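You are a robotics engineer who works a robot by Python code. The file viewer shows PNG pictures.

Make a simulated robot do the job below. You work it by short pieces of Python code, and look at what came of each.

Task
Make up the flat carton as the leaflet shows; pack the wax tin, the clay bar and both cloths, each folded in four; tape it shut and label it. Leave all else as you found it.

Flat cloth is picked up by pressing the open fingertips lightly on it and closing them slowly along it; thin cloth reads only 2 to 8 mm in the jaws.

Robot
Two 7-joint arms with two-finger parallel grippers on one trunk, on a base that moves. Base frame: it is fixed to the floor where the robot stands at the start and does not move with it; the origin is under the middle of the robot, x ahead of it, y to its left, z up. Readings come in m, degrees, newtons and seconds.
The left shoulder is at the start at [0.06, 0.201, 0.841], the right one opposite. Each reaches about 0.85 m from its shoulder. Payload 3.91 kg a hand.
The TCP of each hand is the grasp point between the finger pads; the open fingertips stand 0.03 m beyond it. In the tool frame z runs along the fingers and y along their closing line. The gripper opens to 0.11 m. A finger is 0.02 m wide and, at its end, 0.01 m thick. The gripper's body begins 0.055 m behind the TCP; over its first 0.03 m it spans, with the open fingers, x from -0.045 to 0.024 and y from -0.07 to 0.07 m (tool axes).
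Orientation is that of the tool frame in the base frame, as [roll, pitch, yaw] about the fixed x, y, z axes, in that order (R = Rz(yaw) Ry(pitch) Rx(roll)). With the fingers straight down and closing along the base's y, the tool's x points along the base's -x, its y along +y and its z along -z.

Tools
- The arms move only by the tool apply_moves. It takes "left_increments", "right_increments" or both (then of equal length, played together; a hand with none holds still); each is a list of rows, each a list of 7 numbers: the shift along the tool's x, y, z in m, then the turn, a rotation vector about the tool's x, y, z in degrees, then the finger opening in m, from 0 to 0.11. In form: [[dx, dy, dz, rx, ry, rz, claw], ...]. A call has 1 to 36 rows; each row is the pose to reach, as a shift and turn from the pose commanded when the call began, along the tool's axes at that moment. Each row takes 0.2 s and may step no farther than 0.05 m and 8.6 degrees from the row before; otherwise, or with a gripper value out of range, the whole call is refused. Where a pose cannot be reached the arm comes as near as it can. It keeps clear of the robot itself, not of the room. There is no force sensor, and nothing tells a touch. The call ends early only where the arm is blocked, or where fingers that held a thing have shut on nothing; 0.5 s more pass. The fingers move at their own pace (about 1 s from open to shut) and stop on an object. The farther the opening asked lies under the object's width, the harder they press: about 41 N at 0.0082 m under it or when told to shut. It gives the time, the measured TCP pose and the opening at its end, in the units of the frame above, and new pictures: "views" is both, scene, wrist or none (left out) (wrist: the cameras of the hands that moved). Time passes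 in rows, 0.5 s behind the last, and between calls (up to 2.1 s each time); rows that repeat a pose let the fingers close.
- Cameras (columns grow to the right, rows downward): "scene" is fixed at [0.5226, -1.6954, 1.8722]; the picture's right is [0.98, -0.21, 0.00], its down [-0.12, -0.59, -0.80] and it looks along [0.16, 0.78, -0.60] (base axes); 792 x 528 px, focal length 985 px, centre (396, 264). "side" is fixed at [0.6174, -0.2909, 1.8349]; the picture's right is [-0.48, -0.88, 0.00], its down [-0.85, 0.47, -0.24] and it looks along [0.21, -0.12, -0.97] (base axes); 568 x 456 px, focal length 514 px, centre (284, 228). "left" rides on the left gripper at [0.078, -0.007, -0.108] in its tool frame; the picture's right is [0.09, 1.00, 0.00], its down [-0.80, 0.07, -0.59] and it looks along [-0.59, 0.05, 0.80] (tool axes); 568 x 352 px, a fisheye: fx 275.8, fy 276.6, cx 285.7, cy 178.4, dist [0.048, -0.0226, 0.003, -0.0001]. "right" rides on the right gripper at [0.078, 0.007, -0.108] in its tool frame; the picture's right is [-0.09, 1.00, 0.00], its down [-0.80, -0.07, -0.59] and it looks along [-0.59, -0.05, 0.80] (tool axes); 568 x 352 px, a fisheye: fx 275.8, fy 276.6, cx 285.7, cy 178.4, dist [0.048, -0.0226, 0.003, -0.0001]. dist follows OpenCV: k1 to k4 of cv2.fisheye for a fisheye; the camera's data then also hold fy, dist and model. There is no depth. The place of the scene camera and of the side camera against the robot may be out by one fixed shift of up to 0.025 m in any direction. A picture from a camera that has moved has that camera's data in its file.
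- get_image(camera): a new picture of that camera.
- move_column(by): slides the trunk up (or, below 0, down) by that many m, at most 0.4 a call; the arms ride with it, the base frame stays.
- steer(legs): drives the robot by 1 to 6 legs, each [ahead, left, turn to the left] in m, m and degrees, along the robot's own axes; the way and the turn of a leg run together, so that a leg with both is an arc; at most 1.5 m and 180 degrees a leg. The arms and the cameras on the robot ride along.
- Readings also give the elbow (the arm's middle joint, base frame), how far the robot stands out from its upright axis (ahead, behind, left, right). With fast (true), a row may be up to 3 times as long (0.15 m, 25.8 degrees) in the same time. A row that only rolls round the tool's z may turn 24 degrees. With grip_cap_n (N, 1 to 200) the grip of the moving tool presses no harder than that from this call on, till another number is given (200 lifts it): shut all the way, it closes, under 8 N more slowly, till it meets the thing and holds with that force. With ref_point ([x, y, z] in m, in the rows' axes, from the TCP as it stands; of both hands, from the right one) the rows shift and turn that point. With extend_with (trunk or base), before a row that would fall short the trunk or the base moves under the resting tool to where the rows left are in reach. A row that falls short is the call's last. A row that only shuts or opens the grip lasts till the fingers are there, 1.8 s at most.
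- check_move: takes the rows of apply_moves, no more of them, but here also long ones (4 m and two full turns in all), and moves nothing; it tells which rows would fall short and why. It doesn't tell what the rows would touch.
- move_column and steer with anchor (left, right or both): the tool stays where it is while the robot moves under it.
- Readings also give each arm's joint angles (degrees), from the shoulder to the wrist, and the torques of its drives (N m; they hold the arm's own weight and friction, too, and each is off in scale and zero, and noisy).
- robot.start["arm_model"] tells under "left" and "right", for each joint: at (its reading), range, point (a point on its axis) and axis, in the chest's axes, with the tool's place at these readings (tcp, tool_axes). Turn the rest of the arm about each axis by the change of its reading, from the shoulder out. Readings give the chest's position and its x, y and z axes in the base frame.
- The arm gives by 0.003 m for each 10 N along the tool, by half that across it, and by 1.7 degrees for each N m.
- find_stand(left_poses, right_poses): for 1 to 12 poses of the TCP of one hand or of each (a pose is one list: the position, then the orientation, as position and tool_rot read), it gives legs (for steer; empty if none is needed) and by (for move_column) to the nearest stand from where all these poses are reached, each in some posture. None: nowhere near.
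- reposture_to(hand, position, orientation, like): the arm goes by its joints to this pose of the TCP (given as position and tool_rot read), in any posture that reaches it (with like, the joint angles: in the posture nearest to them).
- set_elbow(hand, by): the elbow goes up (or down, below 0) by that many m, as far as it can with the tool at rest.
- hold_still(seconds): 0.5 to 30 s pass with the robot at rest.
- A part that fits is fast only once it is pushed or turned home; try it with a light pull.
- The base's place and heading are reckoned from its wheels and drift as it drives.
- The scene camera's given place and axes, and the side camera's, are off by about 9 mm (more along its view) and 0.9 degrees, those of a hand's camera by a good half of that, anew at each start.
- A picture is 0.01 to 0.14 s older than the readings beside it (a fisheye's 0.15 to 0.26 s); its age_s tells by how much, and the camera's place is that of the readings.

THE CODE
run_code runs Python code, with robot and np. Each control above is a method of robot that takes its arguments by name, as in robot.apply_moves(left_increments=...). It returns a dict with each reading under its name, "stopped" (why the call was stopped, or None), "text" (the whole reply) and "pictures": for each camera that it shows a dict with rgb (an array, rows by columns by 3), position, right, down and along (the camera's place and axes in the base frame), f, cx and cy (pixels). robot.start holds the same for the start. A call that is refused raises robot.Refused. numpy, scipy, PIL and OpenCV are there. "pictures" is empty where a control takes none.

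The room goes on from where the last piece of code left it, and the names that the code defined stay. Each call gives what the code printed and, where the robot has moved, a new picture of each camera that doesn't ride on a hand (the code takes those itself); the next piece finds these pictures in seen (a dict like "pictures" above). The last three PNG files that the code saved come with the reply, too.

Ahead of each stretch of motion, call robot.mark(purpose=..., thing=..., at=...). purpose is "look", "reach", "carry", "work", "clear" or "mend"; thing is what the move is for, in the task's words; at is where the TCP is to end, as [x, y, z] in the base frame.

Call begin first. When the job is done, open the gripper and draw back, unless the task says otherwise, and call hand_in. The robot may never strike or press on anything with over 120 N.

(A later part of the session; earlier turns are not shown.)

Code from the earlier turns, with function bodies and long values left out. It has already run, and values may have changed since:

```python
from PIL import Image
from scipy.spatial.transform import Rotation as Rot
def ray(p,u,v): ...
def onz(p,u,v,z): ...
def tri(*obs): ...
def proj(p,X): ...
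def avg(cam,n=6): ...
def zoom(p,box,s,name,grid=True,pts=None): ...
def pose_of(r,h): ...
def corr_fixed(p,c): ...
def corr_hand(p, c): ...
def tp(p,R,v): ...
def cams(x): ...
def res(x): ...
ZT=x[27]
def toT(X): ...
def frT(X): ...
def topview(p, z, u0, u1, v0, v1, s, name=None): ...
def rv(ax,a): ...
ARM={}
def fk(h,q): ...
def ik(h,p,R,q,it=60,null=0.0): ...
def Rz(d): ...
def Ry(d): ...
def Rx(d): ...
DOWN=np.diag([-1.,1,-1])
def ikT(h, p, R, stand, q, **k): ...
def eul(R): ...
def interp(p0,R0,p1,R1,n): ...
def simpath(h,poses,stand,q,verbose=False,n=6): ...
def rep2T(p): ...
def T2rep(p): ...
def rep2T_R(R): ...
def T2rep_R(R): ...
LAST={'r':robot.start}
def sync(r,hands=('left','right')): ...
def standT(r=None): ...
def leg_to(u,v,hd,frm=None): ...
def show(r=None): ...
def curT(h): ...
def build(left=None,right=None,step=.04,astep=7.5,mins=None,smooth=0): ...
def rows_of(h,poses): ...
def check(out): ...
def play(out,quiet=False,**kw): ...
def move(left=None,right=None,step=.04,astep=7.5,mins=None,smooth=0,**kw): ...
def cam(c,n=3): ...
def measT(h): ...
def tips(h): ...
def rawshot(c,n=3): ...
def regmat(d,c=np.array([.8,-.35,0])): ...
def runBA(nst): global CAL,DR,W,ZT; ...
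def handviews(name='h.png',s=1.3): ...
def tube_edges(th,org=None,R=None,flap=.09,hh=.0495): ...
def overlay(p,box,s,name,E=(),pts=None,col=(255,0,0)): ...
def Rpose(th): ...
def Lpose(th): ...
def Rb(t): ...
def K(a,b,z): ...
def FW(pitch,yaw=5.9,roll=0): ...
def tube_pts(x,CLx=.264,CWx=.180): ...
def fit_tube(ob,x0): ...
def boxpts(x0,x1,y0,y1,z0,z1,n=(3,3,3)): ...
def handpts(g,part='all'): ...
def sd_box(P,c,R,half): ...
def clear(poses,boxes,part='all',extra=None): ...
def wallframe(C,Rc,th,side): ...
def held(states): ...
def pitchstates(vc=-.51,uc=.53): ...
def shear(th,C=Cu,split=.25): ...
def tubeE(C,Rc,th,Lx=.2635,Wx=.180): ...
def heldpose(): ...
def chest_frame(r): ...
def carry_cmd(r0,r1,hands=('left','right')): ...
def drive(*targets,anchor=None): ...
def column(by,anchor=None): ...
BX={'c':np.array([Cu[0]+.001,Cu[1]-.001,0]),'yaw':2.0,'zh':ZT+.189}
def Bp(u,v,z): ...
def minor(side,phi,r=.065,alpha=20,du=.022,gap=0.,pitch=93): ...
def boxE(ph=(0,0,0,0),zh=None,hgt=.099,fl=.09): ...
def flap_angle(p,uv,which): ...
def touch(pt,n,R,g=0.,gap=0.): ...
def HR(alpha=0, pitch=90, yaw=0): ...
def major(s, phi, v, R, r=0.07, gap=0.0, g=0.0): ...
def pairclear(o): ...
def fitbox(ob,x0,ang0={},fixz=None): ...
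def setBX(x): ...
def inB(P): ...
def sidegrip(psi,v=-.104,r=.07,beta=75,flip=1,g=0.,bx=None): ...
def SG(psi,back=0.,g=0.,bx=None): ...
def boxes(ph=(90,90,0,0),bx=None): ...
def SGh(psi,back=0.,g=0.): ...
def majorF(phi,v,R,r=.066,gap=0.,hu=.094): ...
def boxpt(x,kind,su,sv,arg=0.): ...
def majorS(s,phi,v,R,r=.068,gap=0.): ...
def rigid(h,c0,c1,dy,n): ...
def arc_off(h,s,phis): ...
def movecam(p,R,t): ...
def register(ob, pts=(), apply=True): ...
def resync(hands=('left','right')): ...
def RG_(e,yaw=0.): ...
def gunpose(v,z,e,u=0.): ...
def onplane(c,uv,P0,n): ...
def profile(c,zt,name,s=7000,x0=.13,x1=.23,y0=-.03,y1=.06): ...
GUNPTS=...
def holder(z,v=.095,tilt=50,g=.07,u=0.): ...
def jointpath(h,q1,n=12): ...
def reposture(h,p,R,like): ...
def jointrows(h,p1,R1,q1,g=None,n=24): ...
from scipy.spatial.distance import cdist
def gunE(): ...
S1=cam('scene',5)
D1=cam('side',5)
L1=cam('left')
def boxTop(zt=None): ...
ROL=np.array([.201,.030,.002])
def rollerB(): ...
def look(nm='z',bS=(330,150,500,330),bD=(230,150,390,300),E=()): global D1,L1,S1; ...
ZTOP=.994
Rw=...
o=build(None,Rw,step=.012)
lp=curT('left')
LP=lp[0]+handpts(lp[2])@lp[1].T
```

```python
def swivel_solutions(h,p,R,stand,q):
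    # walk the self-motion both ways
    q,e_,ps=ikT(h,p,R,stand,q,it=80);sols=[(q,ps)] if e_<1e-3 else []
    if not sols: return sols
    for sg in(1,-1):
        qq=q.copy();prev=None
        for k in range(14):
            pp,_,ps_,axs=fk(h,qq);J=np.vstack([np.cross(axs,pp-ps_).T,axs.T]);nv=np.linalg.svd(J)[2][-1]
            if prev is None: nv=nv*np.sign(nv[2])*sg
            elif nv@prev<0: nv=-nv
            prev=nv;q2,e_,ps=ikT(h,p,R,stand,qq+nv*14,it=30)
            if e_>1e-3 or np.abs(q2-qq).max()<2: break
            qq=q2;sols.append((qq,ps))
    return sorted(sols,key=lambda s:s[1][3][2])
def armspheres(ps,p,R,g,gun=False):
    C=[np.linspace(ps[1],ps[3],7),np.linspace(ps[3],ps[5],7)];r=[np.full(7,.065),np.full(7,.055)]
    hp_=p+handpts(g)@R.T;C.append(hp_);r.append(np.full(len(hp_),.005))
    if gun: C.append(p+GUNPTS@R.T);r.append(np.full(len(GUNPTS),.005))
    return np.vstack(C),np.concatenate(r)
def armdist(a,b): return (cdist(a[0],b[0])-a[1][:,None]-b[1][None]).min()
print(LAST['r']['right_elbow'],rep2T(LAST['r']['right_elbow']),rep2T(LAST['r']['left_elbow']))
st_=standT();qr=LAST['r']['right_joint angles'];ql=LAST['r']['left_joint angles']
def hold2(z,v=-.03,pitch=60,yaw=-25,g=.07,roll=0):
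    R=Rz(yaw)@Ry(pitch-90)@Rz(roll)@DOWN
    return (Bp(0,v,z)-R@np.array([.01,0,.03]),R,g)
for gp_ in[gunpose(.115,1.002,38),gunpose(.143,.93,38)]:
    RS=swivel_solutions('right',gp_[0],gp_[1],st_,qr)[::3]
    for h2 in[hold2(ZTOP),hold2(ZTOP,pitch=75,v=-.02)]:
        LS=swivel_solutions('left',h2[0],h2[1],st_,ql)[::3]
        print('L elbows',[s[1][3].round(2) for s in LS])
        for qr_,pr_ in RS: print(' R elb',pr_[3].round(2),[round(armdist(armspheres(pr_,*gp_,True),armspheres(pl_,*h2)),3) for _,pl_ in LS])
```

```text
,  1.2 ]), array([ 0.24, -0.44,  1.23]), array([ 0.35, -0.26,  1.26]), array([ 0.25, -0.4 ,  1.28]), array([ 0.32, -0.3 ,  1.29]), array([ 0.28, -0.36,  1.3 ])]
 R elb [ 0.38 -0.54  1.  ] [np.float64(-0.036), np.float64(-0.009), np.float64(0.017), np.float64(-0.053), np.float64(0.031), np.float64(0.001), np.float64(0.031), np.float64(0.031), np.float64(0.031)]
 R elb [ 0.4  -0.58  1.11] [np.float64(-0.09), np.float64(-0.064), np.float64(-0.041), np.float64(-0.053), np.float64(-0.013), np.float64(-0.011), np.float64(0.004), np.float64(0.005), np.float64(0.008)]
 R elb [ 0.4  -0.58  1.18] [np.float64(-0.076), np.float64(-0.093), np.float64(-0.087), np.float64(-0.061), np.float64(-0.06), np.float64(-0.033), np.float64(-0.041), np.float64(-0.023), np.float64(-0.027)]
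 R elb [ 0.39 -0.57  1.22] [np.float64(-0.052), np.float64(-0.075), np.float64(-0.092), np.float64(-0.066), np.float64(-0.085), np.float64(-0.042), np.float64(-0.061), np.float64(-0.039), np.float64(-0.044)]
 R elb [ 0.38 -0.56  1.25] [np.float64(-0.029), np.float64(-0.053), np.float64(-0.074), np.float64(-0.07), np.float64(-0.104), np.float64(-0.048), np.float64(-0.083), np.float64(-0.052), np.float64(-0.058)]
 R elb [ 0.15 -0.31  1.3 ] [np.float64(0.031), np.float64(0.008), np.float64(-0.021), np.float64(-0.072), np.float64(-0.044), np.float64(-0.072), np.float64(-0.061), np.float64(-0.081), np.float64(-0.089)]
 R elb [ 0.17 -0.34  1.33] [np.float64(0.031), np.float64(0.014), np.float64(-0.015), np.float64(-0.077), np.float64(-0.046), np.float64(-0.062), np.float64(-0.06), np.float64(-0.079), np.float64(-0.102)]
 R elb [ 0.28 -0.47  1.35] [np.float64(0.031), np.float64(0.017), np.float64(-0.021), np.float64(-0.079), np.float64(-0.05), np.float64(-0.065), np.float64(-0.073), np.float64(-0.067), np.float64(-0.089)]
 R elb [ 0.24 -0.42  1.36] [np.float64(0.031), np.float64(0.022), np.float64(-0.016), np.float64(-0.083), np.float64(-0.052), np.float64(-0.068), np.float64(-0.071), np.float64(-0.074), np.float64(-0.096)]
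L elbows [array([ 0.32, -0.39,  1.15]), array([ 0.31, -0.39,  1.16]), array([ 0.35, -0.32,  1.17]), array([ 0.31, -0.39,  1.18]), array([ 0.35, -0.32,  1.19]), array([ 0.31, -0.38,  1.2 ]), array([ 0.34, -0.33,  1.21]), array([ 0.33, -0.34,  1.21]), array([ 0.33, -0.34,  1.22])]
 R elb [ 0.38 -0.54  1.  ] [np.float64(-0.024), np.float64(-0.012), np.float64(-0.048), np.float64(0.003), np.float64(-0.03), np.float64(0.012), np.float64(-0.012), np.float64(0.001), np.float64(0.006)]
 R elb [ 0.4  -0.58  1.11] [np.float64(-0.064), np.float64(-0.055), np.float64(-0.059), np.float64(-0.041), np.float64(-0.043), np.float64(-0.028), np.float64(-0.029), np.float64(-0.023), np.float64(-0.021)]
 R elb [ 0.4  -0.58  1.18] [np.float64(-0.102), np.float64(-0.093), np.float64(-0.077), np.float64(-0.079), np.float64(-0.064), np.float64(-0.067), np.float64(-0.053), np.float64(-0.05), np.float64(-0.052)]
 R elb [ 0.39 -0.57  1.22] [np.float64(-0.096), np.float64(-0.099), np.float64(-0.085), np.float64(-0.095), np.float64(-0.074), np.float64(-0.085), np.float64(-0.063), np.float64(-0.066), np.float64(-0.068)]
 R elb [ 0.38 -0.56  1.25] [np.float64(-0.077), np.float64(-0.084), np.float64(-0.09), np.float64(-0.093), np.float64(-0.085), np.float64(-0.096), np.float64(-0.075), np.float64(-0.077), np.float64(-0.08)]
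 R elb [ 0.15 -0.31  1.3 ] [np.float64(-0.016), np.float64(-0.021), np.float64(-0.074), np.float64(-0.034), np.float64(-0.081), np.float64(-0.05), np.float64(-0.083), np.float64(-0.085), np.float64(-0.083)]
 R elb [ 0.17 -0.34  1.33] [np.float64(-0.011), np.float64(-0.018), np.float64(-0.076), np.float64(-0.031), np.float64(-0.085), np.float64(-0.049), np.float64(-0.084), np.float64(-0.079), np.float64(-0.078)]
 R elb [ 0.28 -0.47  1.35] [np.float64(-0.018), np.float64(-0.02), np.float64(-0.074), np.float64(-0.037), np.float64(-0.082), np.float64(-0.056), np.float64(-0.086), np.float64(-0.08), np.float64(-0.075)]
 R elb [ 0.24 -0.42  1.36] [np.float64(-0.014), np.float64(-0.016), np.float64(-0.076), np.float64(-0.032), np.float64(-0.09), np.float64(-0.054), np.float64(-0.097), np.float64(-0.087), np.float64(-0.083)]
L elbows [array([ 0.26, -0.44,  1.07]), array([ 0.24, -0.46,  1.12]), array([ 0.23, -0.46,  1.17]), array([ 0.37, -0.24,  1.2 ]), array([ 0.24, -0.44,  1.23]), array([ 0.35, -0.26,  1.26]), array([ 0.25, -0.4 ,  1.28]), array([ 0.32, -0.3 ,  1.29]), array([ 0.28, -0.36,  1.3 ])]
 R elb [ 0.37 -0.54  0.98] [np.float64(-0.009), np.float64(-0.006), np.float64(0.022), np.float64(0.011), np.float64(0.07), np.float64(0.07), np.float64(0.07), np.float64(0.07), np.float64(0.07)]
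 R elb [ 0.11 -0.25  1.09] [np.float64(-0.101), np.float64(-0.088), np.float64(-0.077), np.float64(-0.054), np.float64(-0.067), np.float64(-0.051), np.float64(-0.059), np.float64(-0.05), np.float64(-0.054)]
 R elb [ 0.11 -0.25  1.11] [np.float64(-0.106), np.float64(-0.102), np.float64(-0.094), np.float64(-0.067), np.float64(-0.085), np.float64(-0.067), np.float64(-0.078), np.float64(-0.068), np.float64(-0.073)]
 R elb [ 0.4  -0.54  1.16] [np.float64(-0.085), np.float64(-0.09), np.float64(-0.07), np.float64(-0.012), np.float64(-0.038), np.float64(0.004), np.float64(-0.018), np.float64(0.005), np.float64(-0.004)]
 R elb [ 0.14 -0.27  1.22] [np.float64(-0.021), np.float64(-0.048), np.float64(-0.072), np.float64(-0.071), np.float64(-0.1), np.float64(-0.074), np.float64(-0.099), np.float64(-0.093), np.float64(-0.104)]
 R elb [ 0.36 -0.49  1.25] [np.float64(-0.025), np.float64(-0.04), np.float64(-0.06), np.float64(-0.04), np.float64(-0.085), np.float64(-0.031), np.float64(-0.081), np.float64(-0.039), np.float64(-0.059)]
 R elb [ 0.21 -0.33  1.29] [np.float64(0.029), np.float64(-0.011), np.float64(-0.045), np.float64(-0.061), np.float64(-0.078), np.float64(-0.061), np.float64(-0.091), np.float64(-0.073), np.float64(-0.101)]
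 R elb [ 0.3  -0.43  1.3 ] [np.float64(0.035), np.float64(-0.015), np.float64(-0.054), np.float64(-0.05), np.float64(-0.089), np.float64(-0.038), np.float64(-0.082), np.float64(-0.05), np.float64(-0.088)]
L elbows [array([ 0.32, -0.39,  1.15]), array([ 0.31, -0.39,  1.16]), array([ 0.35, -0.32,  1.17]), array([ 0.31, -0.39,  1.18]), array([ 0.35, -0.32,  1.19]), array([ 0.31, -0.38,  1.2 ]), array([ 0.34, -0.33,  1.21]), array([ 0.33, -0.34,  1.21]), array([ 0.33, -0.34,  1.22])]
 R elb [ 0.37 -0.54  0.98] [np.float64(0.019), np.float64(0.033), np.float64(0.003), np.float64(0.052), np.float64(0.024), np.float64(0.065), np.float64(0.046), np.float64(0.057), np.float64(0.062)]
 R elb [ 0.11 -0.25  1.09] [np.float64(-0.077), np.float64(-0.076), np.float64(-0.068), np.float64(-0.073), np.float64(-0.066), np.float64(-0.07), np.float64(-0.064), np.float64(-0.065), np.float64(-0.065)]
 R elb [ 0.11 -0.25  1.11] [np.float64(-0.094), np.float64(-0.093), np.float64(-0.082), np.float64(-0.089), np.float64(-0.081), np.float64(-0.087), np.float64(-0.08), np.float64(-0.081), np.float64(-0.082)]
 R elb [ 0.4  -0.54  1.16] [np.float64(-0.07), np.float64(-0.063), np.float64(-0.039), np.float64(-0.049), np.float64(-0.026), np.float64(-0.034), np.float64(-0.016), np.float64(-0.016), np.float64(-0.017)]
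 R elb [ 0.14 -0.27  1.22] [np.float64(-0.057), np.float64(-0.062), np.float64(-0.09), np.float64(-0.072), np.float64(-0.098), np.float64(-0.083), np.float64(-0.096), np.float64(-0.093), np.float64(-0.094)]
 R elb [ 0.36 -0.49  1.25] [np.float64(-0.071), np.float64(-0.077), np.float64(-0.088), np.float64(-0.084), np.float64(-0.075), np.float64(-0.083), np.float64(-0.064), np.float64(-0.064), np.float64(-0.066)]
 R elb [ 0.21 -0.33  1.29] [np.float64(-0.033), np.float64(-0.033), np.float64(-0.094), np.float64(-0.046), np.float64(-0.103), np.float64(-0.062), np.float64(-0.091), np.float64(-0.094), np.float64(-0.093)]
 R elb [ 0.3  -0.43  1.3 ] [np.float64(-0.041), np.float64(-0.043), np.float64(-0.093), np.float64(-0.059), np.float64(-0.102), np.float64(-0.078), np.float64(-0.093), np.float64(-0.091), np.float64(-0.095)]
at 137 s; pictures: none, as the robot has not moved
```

```python
def hold3(z,u=-.07,v=.05,pitch=18,yaw=-15,g=.05):
    R=Rz(BX['yaw']+yaw)@Ry(pitch-90)@DOWN
    return (Bp(u,v,z)-R@np.array([.01,0,.03]),R,g)
def nearest_elbow(h,pose,stand,q,elb):
    S_=swivel_solutions(h,pose[0],pose[1],stand,q);return min(S_,key=lambda s:np.linalg.norm(s[1][3]-elb))
print(rep2T(LAST['r']['right_elbow']),rep2T(LAST['r']['left_elbow']))
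for h3 in[hold3(ZTOP),hold3(ZTOP,v=.02,yaw=-5),hold3(ZTOP,v=.02,yaw=-25)]:
    LS=swivel_solutions('left',h3[0],h3[1],st_,[20,70,30,125,0,-80,-40])[::3]
    print('L',[list(s[1][3].round(2).astype(float)) for s in LS].__repr__().replace('np.float64',''))
    for gp_ in[gunpose(-.01,1.002,66),gunpose(.06,1.002,52),gunpose(.125,1.002,38),gunpose(.143,.92,38),gunpose(.143,.92,55)]:
        for elb in([.25,-.45,1.4],):
            qr_,pr_=nearest_elbow('right',gp_,st_,qr,np.array(elb))
            print('  R',pr_[3].round(2),np.round([armdist(armspheres(pr_,*gp_,True),armspheres(pl_,*h3)) for _,pl_ in LS],3))
```

```text
[ 0.2656 -0.6755  1.381 ] [ 0.351  -0.1512  1.274 ]
L [[(0.34), (-0.14), (0.95)], [(0.38), (-0.11), (1.07)], [(0.37), (-0.14), (1.2)], [(0.11), (-0.48), (1.26)], [(0.33), (-0.2), (1.3)], [(0.16), (-0.43), (1.33)], [(0.28), (-0.29), (1.35)], [(0.23), (-0.35), (1.35)]]
  R [ 0.2  -0.47  1.41] [ 0.022  0.022  0.022 -0.079  0.022 -0.056  0.022  0.008]
  R [ 0.22 -0.47  1.4 ] [ 0.019  0.008 -0.016 -0.073 -0.025 -0.056 -0.036 -0.036]
  R [ 0.26 -0.44  1.35] [ 0.039 -0.023 -0.056 -0.079 -0.072 -0.062 -0.068 -0.061]
  R [ 0.28 -0.4   1.3 ] [-0.012 -0.064 -0.091 -0.085 -0.099 -0.084 -0.09  -0.075]
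  R [ 0.27 -0.42  1.34] [-0.009 -0.042 -0.065 -0.083 -0.075 -0.069 -0.078 -0.062]
L [[(0.36), (-0.19), (0.98)], [(0.39), (-0.18), (1.1)], [(0.37), (-0.21), (1.22)], [(0.36), (-0.23), (1.25)], [(0.11), (-0.47), (1.28)], [(0.3), (-0.3), (1.32)], [(0.19), (-0.4), (1.33)]]
  R [ 0.2  -0.47  1.41] [ 0.015  0.015  0.014  0.01  -0.07   0.001 -0.04 ]
  R [ 0.22 -0.47  1.4 ] [ 0.032 -0.003 -0.037 -0.042 -0.068 -0.052 -0.045]
  R [ 0.26 -0.44  1.35] [ 0.039 -0.042 -0.075 -0.082 -0.083 -0.077 -0.07 ]
  R [ 0.28 -0.4   1.3 ] [-0.022 -0.08  -0.086 -0.1   -0.1   -0.083 -0.095]
  R [ 0.27 -0.42  1.34] [-0.005 -0.062 -0.077 -0.084 -0.084 -0.082 -0.082]
L [[(0.34), (-0.13), (0.95)], [(0.37), (-0.1), (1.08)], [(0.37), (-0.13), (1.21)], [(0.12), (-0.48), (1.26)], [(0.33), (-0.2), (1.3)], [(0.17), (-0.42), (1.32)], [(0.28), (-0.28), (1.35)], [(0.24), (-0.34), (1.35)]]
  R [ 0.2  -0.47  1.41] [ 0.016  0.016  0.016 -0.083  0.016 -0.052  0.016  0.013]
  R [ 0.22 -0.47  1.4 ] [ 0.015  0.002 -0.022 -0.079 -0.032 -0.055 -0.037 -0.039]
  R [ 0.26 -0.44  1.35] [ 0.033 -0.028 -0.06  -0.08  -0.075 -0.064 -0.071 -0.066]
  R [ 0.28 -0.4   1.3 ] [-0.018 -0.07  -0.089 -0.09  -0.097 -0.087 -0.096 -0.083]
  R [ 0.27 -0.42  1.34] [-0.015 -0.048 -0.074 -0.086 -0.076 -0.074 -0.084 -0.069]
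at 137 s; pictures: none, as the robot has not moved
```

```python
import inspect
show()
print(BX, rollerB())
S1=cam('scene',4);D1=cam('side',4)
Image.fromarray(S1['rgb']).resize((1188,792),Image.BICUBIC).save('a.png')
Image.fromarray(D1['rgb']).resize((1136,912),Image.BICUBIC).save('b.png')
handviews('c.png',1.4)
```

```text
t 137.3 stopped None stand [-0.001 -0.387  2.459  1.12 ]
  left [ 0.6322 -0.4021  1.0197] dev [-0.0004  0.0005  0.0043] 0.3 g 0.0699 q [ -6  63   6  56  28  59 -96] tq [-5.59, -13.53, 0.45, -3.59, -0.48, -0.19, 0.09]
  right [ 0.6321 -0.4688  1.1987] dev [-0.0017  0.001   0.0019] 0.7 g 0.0218 q [  0  35  23 108  22 -58 -71] tq [-3.83, -10.97, 3.45, -4.26, -0.3, -0.1, 0.39]
{'c': array([ 0.638, -0.514,  0.   ]), 'yaw': 2.8, 'zh': np.float64(0.9881025347766735)} [-0.0014 -0.0114  1.0036]
at 137 s; pictures: a.png, b.png, c.png
```

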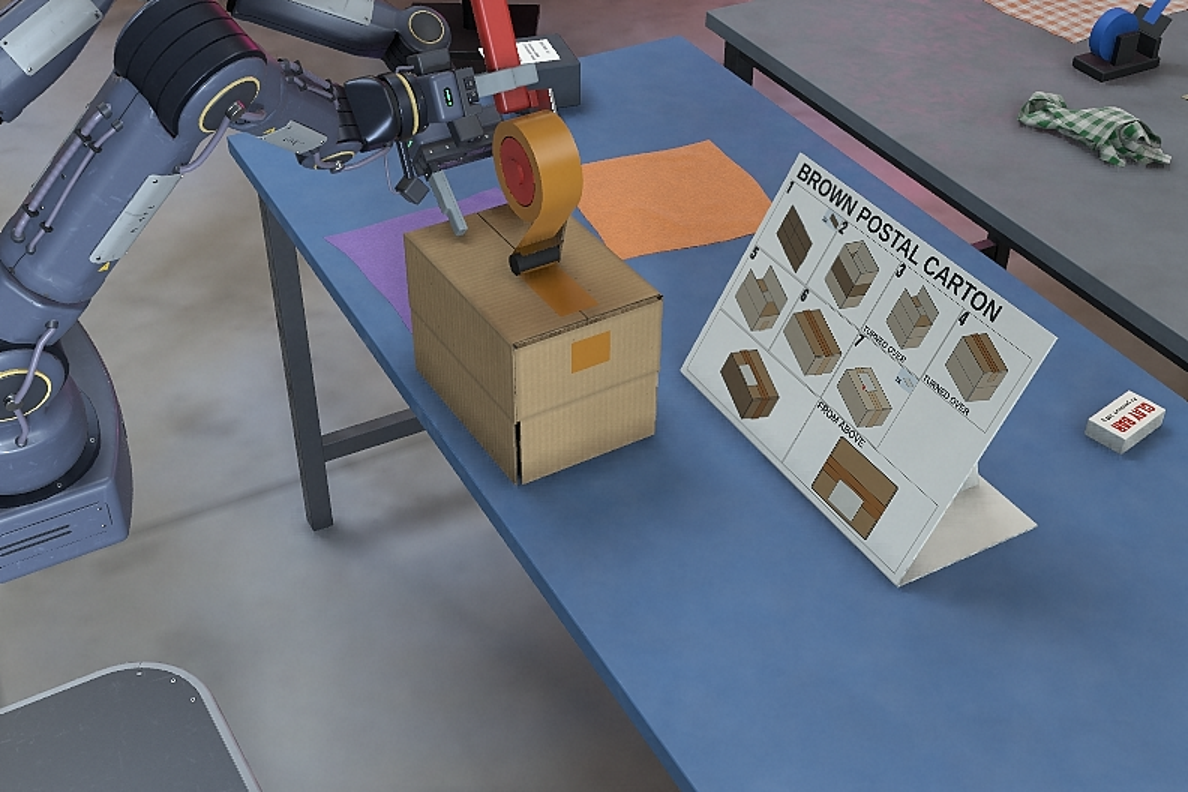

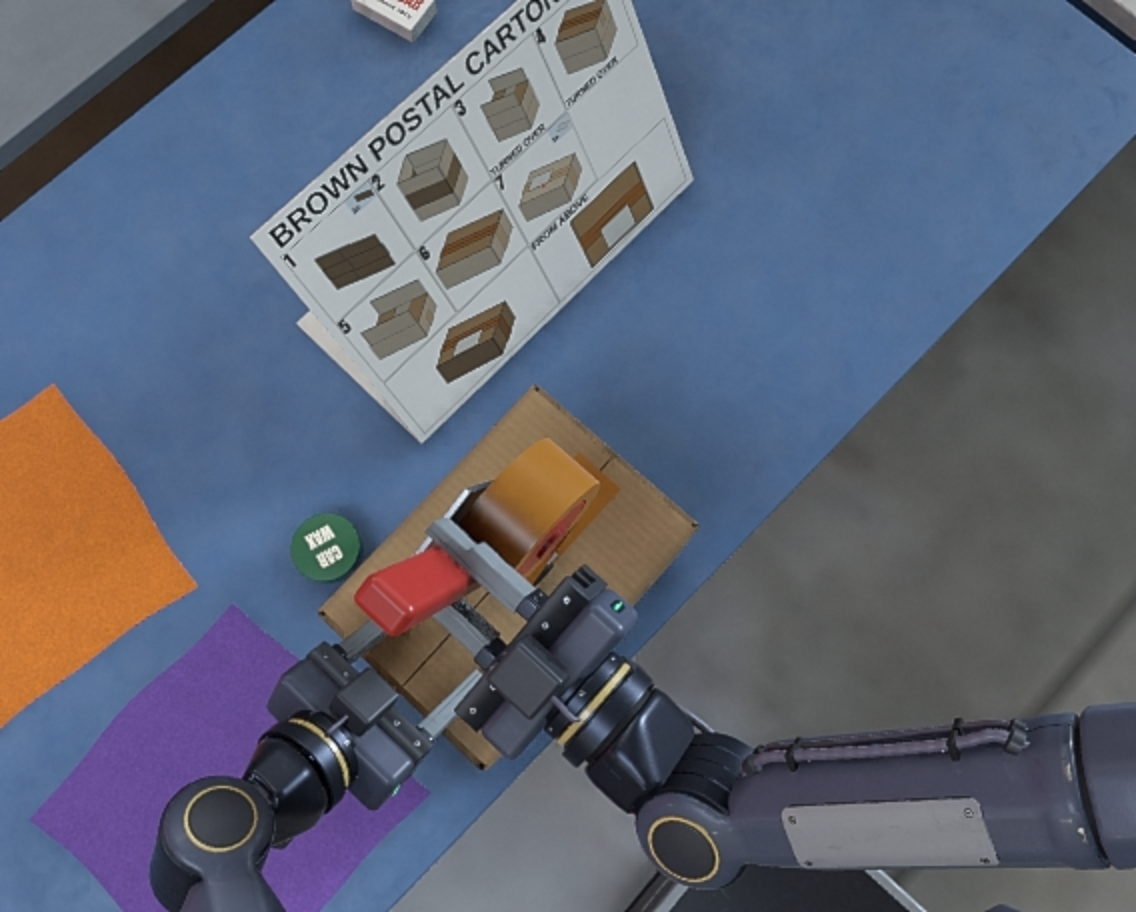

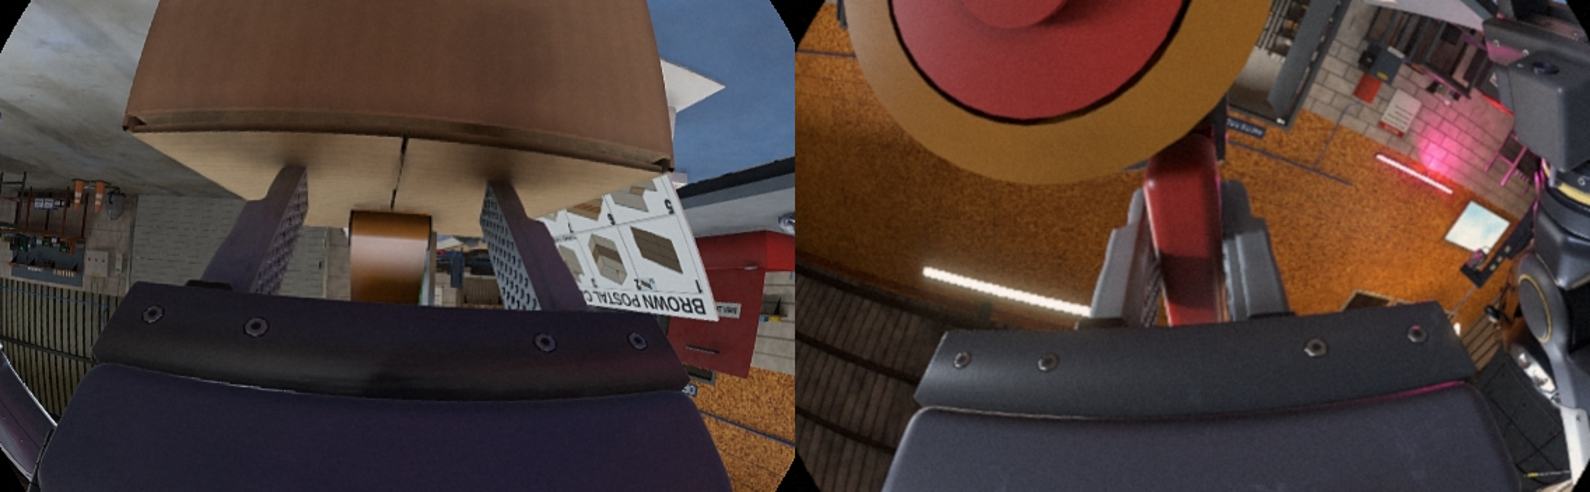

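```python
for h in ARM: print(h,ARM[h]['lim'].tolist())
r=LAST['r']
for k in r:
    if k not in('pictures','text'): print(k,r[k])
st=standT()
for h in('left','right'):
    q=np.array(r[h+'_joint angles']);p,R,g=curT(h)
    q2,e,ps=ikT(h,p,R,st,q);print(h,ps.round(3))
print(GUNPTS.shape,GUNPTS.min(0),GUNPTS.max(0))
```

```text
left [[-129.0, 129.0], [-84.0, 118.0], [-147.0, 147.0], [2.0, 152.0], [-164.0, 164.0], [-115.0, 115.0], [-172.0, 172.0]]
right [[-129.0, 129.0], [-84.0, 118.0], [-147.0, 147.0], [2.0, 152.0], [-164.0, 164.0], [-115.0, 115.0], [-172.0, 172.0]]
stopped None
clock 137.3
left_position [0.7202, -0.2263, 1.0197]
left_tool_rot [180.0, 50.3, 107.4]
left_grip_width 0.0699
left_joint angles [-6.2, 63.3, 6.4, 55.9, 28.5, 58.9, -95.5]
left_joint torques [-5.59, -13.53, 0.45, -3.59, -0.48, -0.19, 0.09]
left_elbow [0.385, -0.054, 1.274]
right_position [0.7369, -0.2909, 1.1987]
right_tool_rot [-89.7, 65.3, -72.6]
right_grip_width 0.0218
right_joint angles [0.2, 34.6, 23.2, 108.5, 22.1, -57.5, -70.8]
right_joint torques [-3.83, -10.97, 3.45, -4.26, -0.3, -0.1, 0.39]
right_elbow [0.434, -0.583, 1.381]
right joints allow a turn about the tool's z of [340.0, -270.0]
trunk travel left (down, up) [-0.564, 0.026]
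robot x, y, heading [0.1036, -0.3705, 17.0]
stands out [0.69, 0.29, 0.3, 0.37]
chest position [0.1078, -0.372, 1.12]
chest axes [[0.9559, 0.2936, -0.0019], [-0.2936, 0.9559, 0.0001], [0.0018, 0.0005, 1.0]]
left [[ 0.052 -0.238  0.969]
 [ 0.049 -0.183  1.12 ]
 [ 0.14  -0.174  1.164]
 [ 0.352 -0.153  1.267]
 [ 0.439 -0.182  1.229]
 [ 0.625 -0.246  1.147]
 [ 0.627 -0.299  1.102]]
right [[ 0.064 -0.53   0.969]
 [ 0.066 -0.585  1.121]
 [ 0.126 -0.612  1.198]
 [ 0.266 -0.674  1.378]
 [ 0.318 -0.612  1.32 ]
 [ 0.429 -0.48   1.197]
 [ 0.499 -0.476  1.197]]
(68, 3) [-0.1    -0.0828 -0.022 ] [0.19  0.029 0.033]
at 137 s; pictures: none, as the robot has not moved
```

```python
from scipy.spatial.distance import cdist
qL0=np.array(LAST['r']['left_joint angles']);qR0=np.array(LAST['r']['right_joint angles'])
def rightpath(st,e1=42):
    P=[gunpose(-.01,1.001,66),gunpose(.06,1.0,55),gunpose(.13,1.0,e1),gunpose(.143,.96,e1),gunpose(.143,.92,e1),gunpose(.143,.92,55)]
    o=simpath('right',[(p,R) for p,R,g in P],st,qR0);out=[]
    for (p,R,g),(em,mar,q,el) in zip(P,o):
        _,_,ps=ikT('right',p,R,st,q);out.append((armspheres(ps,p,R,.022,True),q,ps,em))
    return out
st=standT()
RP=rightpath(st)
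for a,q,ps,em in RP: print(q.round(0),'elb',ps[3].round(2),'wr',ps[5].round(2),round(em,4))
def bodyclear(a,st):
    Rc=Rz(st[2]);c=np.array([st[0],st[1],st[3]])
    P=(a[0][3:]-c)@Rc;r=a[1][3:]
    d1=(sd_box(P,np.array([0,0,-.2]),np.eye(3),np.array([.17,.245,.04]))-r).min()
    d2=(sd_box(P,np.array([0,0,-.05]),np.eye(3),np.array([.12,.13,.2]))-r).min()
    return min(d1,d2)
res=[]
for pitch in (6,12,18):
  for yaw in (-45,-30,-15,0):
    for v in (-.06,-.02,.02,.06):
        p,R,g=hold3(.99,u=-.068,v=v,pitch=pitch,yaw=yaw,g=.05)
        sols=swivel_solutions('left',p,R,st,np.array([-20,20,0,90,0,30,-90.]))
        for q,ps in sols:
            a=armspheres(ps,p,R,g)
            d=[armdist(a,x[0]) for x in RP]
            res.append((min(d[1:]),bodyclear(a,st),pitch,yaw,v,ps[3].round(2),q.round(0),np.round(d,3)))
res.sort(key=lambda x:-min(x[0],x[1]+.02))
for x in res[:20]: print(x)
```

```text
[ -3.  35.  18. 107.  21. -56. -67.] elb [ 0.26 -0.66  1.39] wr [ 0.43 -0.48  1.2 ] 0.0
[-22.  45.  10. 100.  33. -62. -80.] elb [ 0.29 -0.57  1.38] wr [ 0.42 -0.37  1.18] 0.0
[-39.  58.  -0.  86.  45. -62. -93.] elb [ 0.28 -0.47  1.35] wr [ 0.42 -0.27  1.16] 0.0
[-45.  64.  -8.  84.  47. -61. -86.] elb [ 0.28 -0.43  1.33] wr [ 0.42 -0.25  1.12] 0.0
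[-47.  69. -14.  83.  48. -61. -79.] elb [ 0.27 -0.4   1.31] wr [ 0.42 -0.25  1.08] 0.0
[-46.  63. -16.  90.  44. -60. -63.] elb [ 0.27 -0.42  1.34] wr [ 0.42 -0.29  1.1 ] 0.0
(np.float64(0.00984236055926135), np.float64(0.01948681631355431), 6, -15, 0.02, array([ 0.34, -0.14,  0.95]), array([  16.,  116.,   76.,  103.,  -19.,  -79., -105.]), array([0.039, 0.047, 0.073, 0.041, 0.01 , 0.022]))
(np.float64(0.004961831934176234), np.float64(0.02377613224660785), 6, 0, 0.06, array([ 0.35, -0.16,  0.96]), array([  12.,  116.,   75.,  101.,  -22.,  -96., -101.]), array([0.038, 0.038, 0.075, 0.039, 0.005, 0.025]))
(np.float64(0.0028893538901869466), np.float64(0.007153445667566788), 6, -30, 0.02, array([ 0.32, -0.1 ,  0.94]), array([  26.,  116.,   78.,  107.,  -12.,  -58., -114.]), array([0.04 , 0.03 , 0.058, 0.032, 0.003, 0.008]))
(np.float64(0.0023448329155287932), np.float64(0.010582048824290813), 6, -15, 0.06, array([ 0.33, -0.11,  0.94]), array([  23.,  116.,   75.,  109.,  -19.,  -77., -108.]), array([0.049, 0.026, 0.055, 0.04 , 0.011, 0.002]))
(np.float64(0.0008293420320802701), np.float64(0.01666601190351294), 6, -30, -0.02, array([ 0.34, -0.13,  0.95]), array([  19.,  116.,   77.,  101.,  -13.,  -60., -110.]), array([0.034, 0.045, 0.07 , 0.034, 0.001, 0.014]))
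(np.float64(8.34054091076496e-05), np.float64(0.02197108187039659), 6, -15, 0.06, array([ 0.34, -0.1 ,  0.96]), array([  22.,  112.,   73.,  109.,  -17.,  -79., -103.]), array([0.049, 0.026, 0.055, 0.031, 0.   , 0.002]))
(np.float64(-0.00023948948058225266), np.float64(0.021074303802739086), 12, -15, 0.02, array([ 0.34, -0.15,  0.96]), array([  14.,  116.,   80.,  103.,  -11.,  -82., -110.]), array([ 0.029,  0.037,  0.06 ,  0.031, -0.   ,  0.01 ]))
(np.float64(-0.0003654983082238576), np.float64(0.030634405531627065), 6, -15, -0.02, array([ 0.35, -0.18,  0.97]), array([   8.,  115.,   75.,   96.,  -18.,  -81., -101.]), array([ 0.034,  0.06 ,  0.067,  0.032, -0.   ,  0.016]))
(np.float64(-0.0009811729555787808), np.float64(0.012612901743422666), 12, -15, 0.06, array([ 0.33, -0.12,  0.94]), array([  22.,  116.,   80.,  109.,  -11.,  -80., -113.]), array([ 0.039,  0.017,  0.048,  0.029, -0.001,  0.006]))
(np.float64(-0.0012899470715808199), np.float64(0.024272550702244933), 6, -30, -0.06, array([ 0.35, -0.17,  0.96]), array([  11.,  116.,   78.,   95.,  -14.,  -61., -107.]), array([ 0.035,  0.06 ,  0.071,  0.035, -0.001,  0.018]))
(np.float64(-0.0014511694481677646), np.float64(0.031409710596160614), 6, 0, 0.02, array([ 0.35, -0.2 ,  0.97]), array([  4., 116.,  76.,  94., -20., -97., -99.]), array([ 0.038,  0.054,  0.07 ,  0.034, -0.001,  0.018]))
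(np.float64(-0.0019361418759952604), np.float64(0.028620602432775047), 12, -15, -0.02, array([ 0.35, -0.19,  0.97]), array([   7.,  116.,   81.,   96.,  -11.,  -82., -107.]), array([ 0.025,  0.051,  0.062,  0.029, -0.002,  0.01 ]))
(np.float64(-0.005200016676037952), np.float64(-0.0006415332131357032), 6, -30, 0.06, array([ 0.3 , -0.06,  0.92]), array([  34.,  116.,   78.,  111.,  -10.,  -55., -118.]), array([ 0.063,  0.025,  0.034,  0.022, -0.005, -0.002]))
(np.float64(-0.0053470820907179665), np.float64(0.03436029086818525), 6, -15, -0.06, array([ 0.35, -0.22,  0.98]), array([  0., 116.,  77.,  89., -17., -81., -99.]), array([ 0.049,  0.08 ,  0.067,  0.03 , -0.005,  0.017]))
(np.float64(-0.006251452171067098), np.float64(0.03194445180471718), 12, 0, 0.02, array([ 0.35, -0.21,  0.98]), array([   3.,  116.,   81.,   94.,  -14.,  -98., -102.]), array([ 0.027,  0.045,  0.062,  0.029, -0.006,  0.01 ]))
(np.float64(-0.007288233080453679), np.float64(0.02368686128248594), 6, -30, 0.02, array([ 0.33, -0.09,  0.96]), array([  25.,  110.,   73.,  107.,  -12.,  -60., -107.]), array([ 0.04 ,  0.03 ,  0.054,  0.021, -0.007,  0.002]))
(np.float64(-0.007391557951728393), np.float64(0.018077340743628934), 12, -30, -0.02, array([ 0.34, -0.14,  0.95]), array([  17.,  116.,   82.,  101.,   -4.,  -64., -117.]), array([ 0.026,  0.03 ,  0.057,  0.023, -0.007, -0.001]))
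(np.float64(-0.008116180614940006), np.float64(0.027493267515653605), 12, -15, 0.02, array([ 0.35, -0.15,  0.97]), array([  14.,  114.,   79.,  103.,  -10.,  -82., -107.]), array([ 0.029,  0.037,  0.054,  0.024, -0.008,  0.003]))
(np.float64(-0.008146512897661561), np.float64(0.015181009996180439), 6, -45, -0.06, array([ 0.33, -0.13,  0.95]), array([  19.,  116.,   81.,   96.,   -2.,  -40., -121.]), array([ 0.032,  0.05 ,  0.063,  0.029, -0.008,  0.006]))
(np.float64(-0.008156156577124356), np.float64(0.03009213885866663), 18, -15, -0.02, array([ 0.35, -0.2 ,  0.97]), array([   5.,  116.,   86.,   96.,   -4.,  -84., -112.]), array([ 0.018,  0.043,  0.053,  0.022, -0.008, -0.001]))
at 137 s; pictures: none, as the robot has not moved
```

```python
import time,itertools
t0=time.time()
def backstop(z=.93,u=-.02,yaw=0,pitch=10,flip=1):
    R=Rz(BX['yaw']+yaw)@Ry(pitch-90)@DOWN@Rz(90*flip)
    return (Bp(u,-.1325-.011,z)-R@np.array([0,0,.03]),R,0.)
def evalstand(st,lefts,e1=42):
    P=[gunpose(.143,.92,e1),gunpose(.143,.92,55)]
    Rs=[];q=np.array([-47,69,-14,83,48,-61,-79.])
    for p,R,g in P:
        q,e_,ps=ikT('right',p,R,st,q,null=3.,it=40)
        if e_>1e-3: return []
        Rs.append(armspheres(ps,p,R,.022,True))
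    out=[]
    for nm,(p,R,g),q0 in lefts:
        best=None
        for ql,ps in swivel_solutions('left',p,R,st,np.array(q0,float))[:5]:
            a=armspheres(ps,p,R,g);d=min(armdist(a,x) for x in Rs);b=bodyclear(a,st)
            if best is None or min(d,b+.02)>min(best[0],best[1]+.02): best=(d,b,nm,st,ps[3].round(2),ql.round(0),q.round(0))
        if best: out.append(best)
    return out
lefts=[('h3 v.02',hold3(.99,u=-.068,v=.02,pitch=6,yaw=-15),[16,110,76,103,-19,-79,-105]),
       ('back',backstop(),[0,110,76,80,-19,-79,-15])]
res=[]
for u,v,hd,z in itertools.product((-.1,0,.08),(-.55,-.39,-.25),(-20,2,20),(1.02,1.12)):
    res+=evalstand((u,v,hd,z),lefts)
    if time.time()-t0>100: print('cut',u,v,hd,z);break
res.sort(key=lambda x:-min(x[0],x[1]+.02))
for x in res[:25]: print('%.3f %.3f'%x[:2],*x[2:])
print(time.time()-t0)
```

```text
0.040 0.028 h3 v.02 (-0.1, -0.39, 2, 1.02) [ 0.25 -0.19  0.87] [   7.  116.  103.   87.  -11.  -67. -126.] [-40.  62. -14.  65.  52. -41. -84.]
0.040 0.022 h3 v.02 (-0.1, -0.39, 20, 1.02) [ 0.2  -0.19  0.91] [ -14.  116.  102.   71.   -7.  -56. -122.] [-31.  48. -23.  84.  47. -46. -74.]
0.040 0.026 h3 v.02 (-0.1, -0.39, 20, 1.12) [ 0.2  -0.17  1.  ] [ -10.  116.   83.   69.  -13.  -52. -101.] [-27.  59. -22.  85.  40. -54. -61.]
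0.040 0.029 h3 v.02 (-0.1, -0.25, -20, 1.02) [ 0.31 -0.18  0.87] [  11.  114.  106.   83.  -21.  -77. -122.] [-41.  66.  -7.  59.  34. -29. -75.]
0.040 0.025 h3 v.02 (-0.1, -0.25, 2, 1.02) [ 0.26 -0.16  0.93] [ -16.  112.  100.   61.  -13.  -65. -112.] [-30.  49. -17.  83.  28. -39. -64.]
0.040 0.029 h3 v.02 (0, -0.55, 20, 1.12) [ 0.23 -0.16  0.97] [  24.  109.   72.  108.  -11.  -59. -105.] [-42.  70. -16.  74.  63. -63. -78.]
0.040 0.026 h3 v.02 (0, -0.39, 2, 1.02) [ 0.35 -0.18  0.86] [   9.  116.   94.  106.  -12.  -85. -122.] [-48.  52. -13.  87.  51. -53. -78.]
0.040 0.027 h3 v.02 (0, -0.39, 20, 1.02) [ 0.3  -0.17  0.9 ] [  -9.  116.   93.   94.   -7.  -74. -117.] [-41.  40. -22. 102.  49. -58. -72.]
0.040 0.026 h3 v.02 (0, -0.25, -20, 1.02) [ 0.4  -0.19  0.86] [   9.  116.   98.   98.  -23.  -94. -121.] [-47.  52.  -8.  87.  30. -43. -67.]
0.040 0.024 h3 v.02 (0.08, -0.55, 20, 1.02) [ 0.32 -0.18  0.86] [  21.  112.   89.  126.    1.  -79. -123.] [-53.  56. -14.  83.  71. -67. -88.]
0.040 0.029 h3 v.02 (0.08, -0.39, 2, 1.02) [ 0.43 -0.19  0.87] [   7.  116.   89.  118.  -15. -100. -119.] [-55.  46. -12. 101.  54. -62. -76.]
0.038 0.021 h3 v.02 (-0.1, -0.39, 2, 1.12) [ 0.25 -0.16  0.96] [  14.  116.   85.   85.  -17.  -62. -108.] [-37.  71. -14.  67.  43. -48. -71.]
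0.040 0.018 h3 v.02 (0, -0.39, -20, 1.02) [ 0.42 -0.2   0.86] [  33.  110.   93.  122.  -14.  -97. -122.] [-58.  65.  -4.  68.  51. -45. -85.]
0.036 0.031 h3 v.02 (0.08, -0.25, -20, 1.02) [ 0.48 -0.21  0.87] [   4.  116.   93.  106.  -24. -109. -118.] [-52.  44.  -8. 104.  31. -51. -65.]
0.036 0.035 h3 v.02 (0, -0.55, 20, 1.02) [ 0.25 -0.18  0.88] [  18.  109.   90.  110.    4.  -66. -123.] [-45.  60. -16.  72.  68. -59. -91.]
0.040 0.011 h3 v.02 (0.08, -0.39, -20, 1.02) [ 0.49 -0.24  0.84] [  26.  115.   90.  132.  -22. -113. -126.] [-63.  57.  -3.  86.  51. -54. -80.]
0.030 0.018 h3 v.02 (0.08, -0.55, 20, 1.12) [ 0.29 -0.15  0.96] [  29.  111.   66.  123.  -15.  -70. -106.] [-50.  66. -14.  85.  67. -71. -75.]
0.029 0.021 h3 v.02 (0, -0.25, 2, 1.02) [ 0.35 -0.16  0.91] [ -15.  116.   97.   81.  -16.  -82. -113.] [-39.  38. -19. 105.  30. -50. -63.]
0.029 0.010 h3 v.02 (0, -0.55, 2, 1.12) [ 0.26 -0.17  0.92] [  47.  112.   76.  121.  -15.  -65. -114.] [-52.  82.  -8.  54.  63. -58. -89.]
0.029 0.019 h3 v.02 (-0.1, -0.55, 20, 1.12) [ 0.15 -0.21  0.95] [  16.  116.   86.   85.   -8.  -43. -117.] [-32.  77. -16.  52.  62. -52. -87.]
0.028 0.023 h3 v.02 (-0.1, -0.25, 2, 1.12) [ 0.25 -0.15  1.01] [-13. 116.  87.  58. -17. -62. -97.] [-27.  59. -18.  85.  21. -50. -53.]
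0.026 0.027 h3 v.02 (0.08, -0.39, 20, 1.02) [ 0.38 -0.17  0.9 ] [  -9.  116.   88.  108.   -9.  -88. -114.] [-49.  36. -20. 114.  55. -67. -73.]
0.026 0.016 h3 v.02 (0.08, -0.55, 2, 1.02) [ 0.38 -0.19  0.85] [  38.  109.   90.  138.   -2.  -90. -125.] [-61.  66.  -6.  68.  70. -63. -95.]
0.026 0.006 back (-0.1, -0.55, 20, 1.12) [ 0.2  -0.44  1.05] [ -32.  113.   62.   33.    4.  -52. -168.] [-32.  77. -16.  52.  62. -52. -87.]
0.039 0.005 h3 v.02 (0.08, -0.55, 2, 1.12) [ 0.32 -0.16  0.91] [  52.  115.   67.  135.  -21.  -76. -115.] [-59.  76.  -7.  70.  64. -67. -83.]
1.8921139240264893
at 137 s; pictures: none, as the robot has not moved
```

```python
st=standT();st2=(st[0],st[1],st[2],1.02)
BOXC=[(Bp(0,0,(ZT+.994)/2),Rz(BX['yaw']),np.array([.093,.1335,(.994-ZT)/2]))]
def h3(z,u,v,pitch,yaw,g=.07): return hold3(z,u=u,v=v,pitch=pitch,yaw=yaw,g=g)
print(np.degrees(Rot.from_matrix(h3(.9885,0,.095,40,-90)[1]@curT('left')[1].T).magnitude()))
WL=[h3(1.006,-.005,.105,36,-85),h3(1.012,-.04,.09,18,-55),h3(1.008,-.055,.04,9,-20),h3(1.0,-.055,.025,8,-15)]
o=build(left=WL,smooth=1);print(len(o['left']))
print('box',clear(o['left'],BOXC));print('boxbody',clear(o['left'],BOXC,'body'))
pR,RR,_=curT('right');qr,_,psr=ikT('right',pR,RR,st2,qR0,null=3.);aR=armspheres(psr,pR,RR,.022,True);print(qr.round(0),psr[3].round(2))
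pl,Rl,_=curT('left');ql,_,_=ikT('left',pl,Rl,st2,qL0,null=3.)
sim=simpath('left',[(p,R) for p,R,g in o['left']],st2,ql,n=2)
for (p,R,g),(em,mar,q,el) in zip(o['left'],sim):
    _,_,ps=ikT('left',p,R,st2,q);print(q.round(0),el.round(2),'%.4f'%em,'%.3f'%armdist(armspheres(ps,p,R,g),aR))
L1=cam('left',3)
overlay(L1,(60,40,520,220),3,'z.png',boxTop()+gunE())
```

```text
1.6494101149192928e-14
12
box [0.008 0.012 0.013 0.014 0.016 0.017 0.017 0.016 0.015 0.014 0.012 0.006]
boxbody [0.06  0.056 0.05  0.043 0.04  0.035 0.03  0.026 0.024 0.022 0.021 0.027]
[ -4.  25.  23. 100.  36. -44. -82.] [ 0.21 -0.67  1.31]
[ -7.  53.   9.  58.  28.  60. -86.] [ 0.31 -0.13  1.22] 0.0000 0.054
[ -4.  49.  14.  68.  31.  50. -87.] [ 0.3  -0.11  1.24] 0.0000 0.051
[ -0.  46.  19.  77.  34.  38. -89.] [ 0.29 -0.09  1.24] 0.0000 0.051
[  5.  44.  27.  85.  38.  26. -93.] [ 0.28 -0.07  1.24] 0.0000 0.052
[ 13.  45.  39.  93.  41.  13. -97.] [ 0.28 -0.04  1.23] 0.0000 0.052
[ 20.  50.  52.  99.  37.  -2. -98.] [ 0.29 -0.01  1.19] 0.0000 0.052
[ 21.  55.  59. 104.  29. -18. -91.] [ 0.3  -0.01  1.17] 0.0000 0.048
[ 18.  57.  58. 107.  24. -31. -83.] [ 0.31 -0.03  1.17] 0.0000 0.045
[ 12.  57.  55. 108.  21. -44. -76.] [ 0.32 -0.05  1.17] 0.0000 0.036
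[  4.  58.  50. 108.  22. -55. -70.] [ 0.33 -0.09  1.18] 0.0000 0.031
[ -4.  59.  46. 107.  24. -65. -65.] [ 0.34 -0.13  1.19] 0.0000 0.019
[-12.  61.  41. 104.  28. -72. -62.] [ 0.34 -0.17  1.2 ] 0.0000 0.021
at 137 s; pictures: z.png
```

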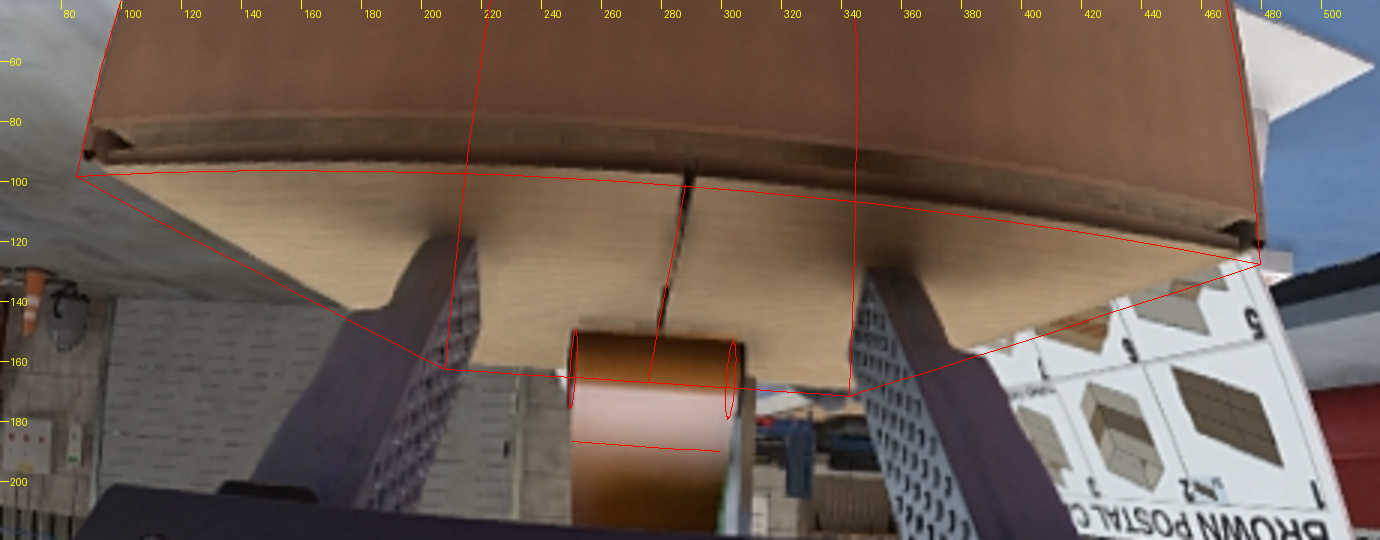

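```python
robot.mark(purpose='work',thing='tape on the carton bottom',at=list(T2rep(curT('right')[0])))
column(-.10,anchor='both');print(rollerB(),rep2T(np.array(LAST['r']['left_elbow'])),rep2T(np.array(LAST['r']['right_elbow'])))
look(E=boxTop())
```

```text
t 139.2 stopped None stand [-0.001 -0.387  2.459  1.02 ]
  left [ 0.6316 -0.4017  1.0198] dev [-0.001   0.0009  0.0044] 0.3 g 0.0699 q [-10  57   4  51  28  68 -87] tq [-5.09, -13.12, 0.45, -4.66, -0.37, -0.12, 0.11]
  right [ 0.632  -0.4688  1.1991] dev [-0.0018  0.001   0.0023] 0.4 g 0.0218 q [ -3  25  26 101  37 -45 -84] tq [-3.63, -10.8, 2.9, -6.08, -0.24, -0.17, 0.19]
[-0.0019 -0.0103  1.0037] [ 0.3286 -0.1578  1.213 ] [ 0.2149 -0.6799  1.311 ]
at 139 s; pictures: scene, side, z.png, z2.png, z3.png
```

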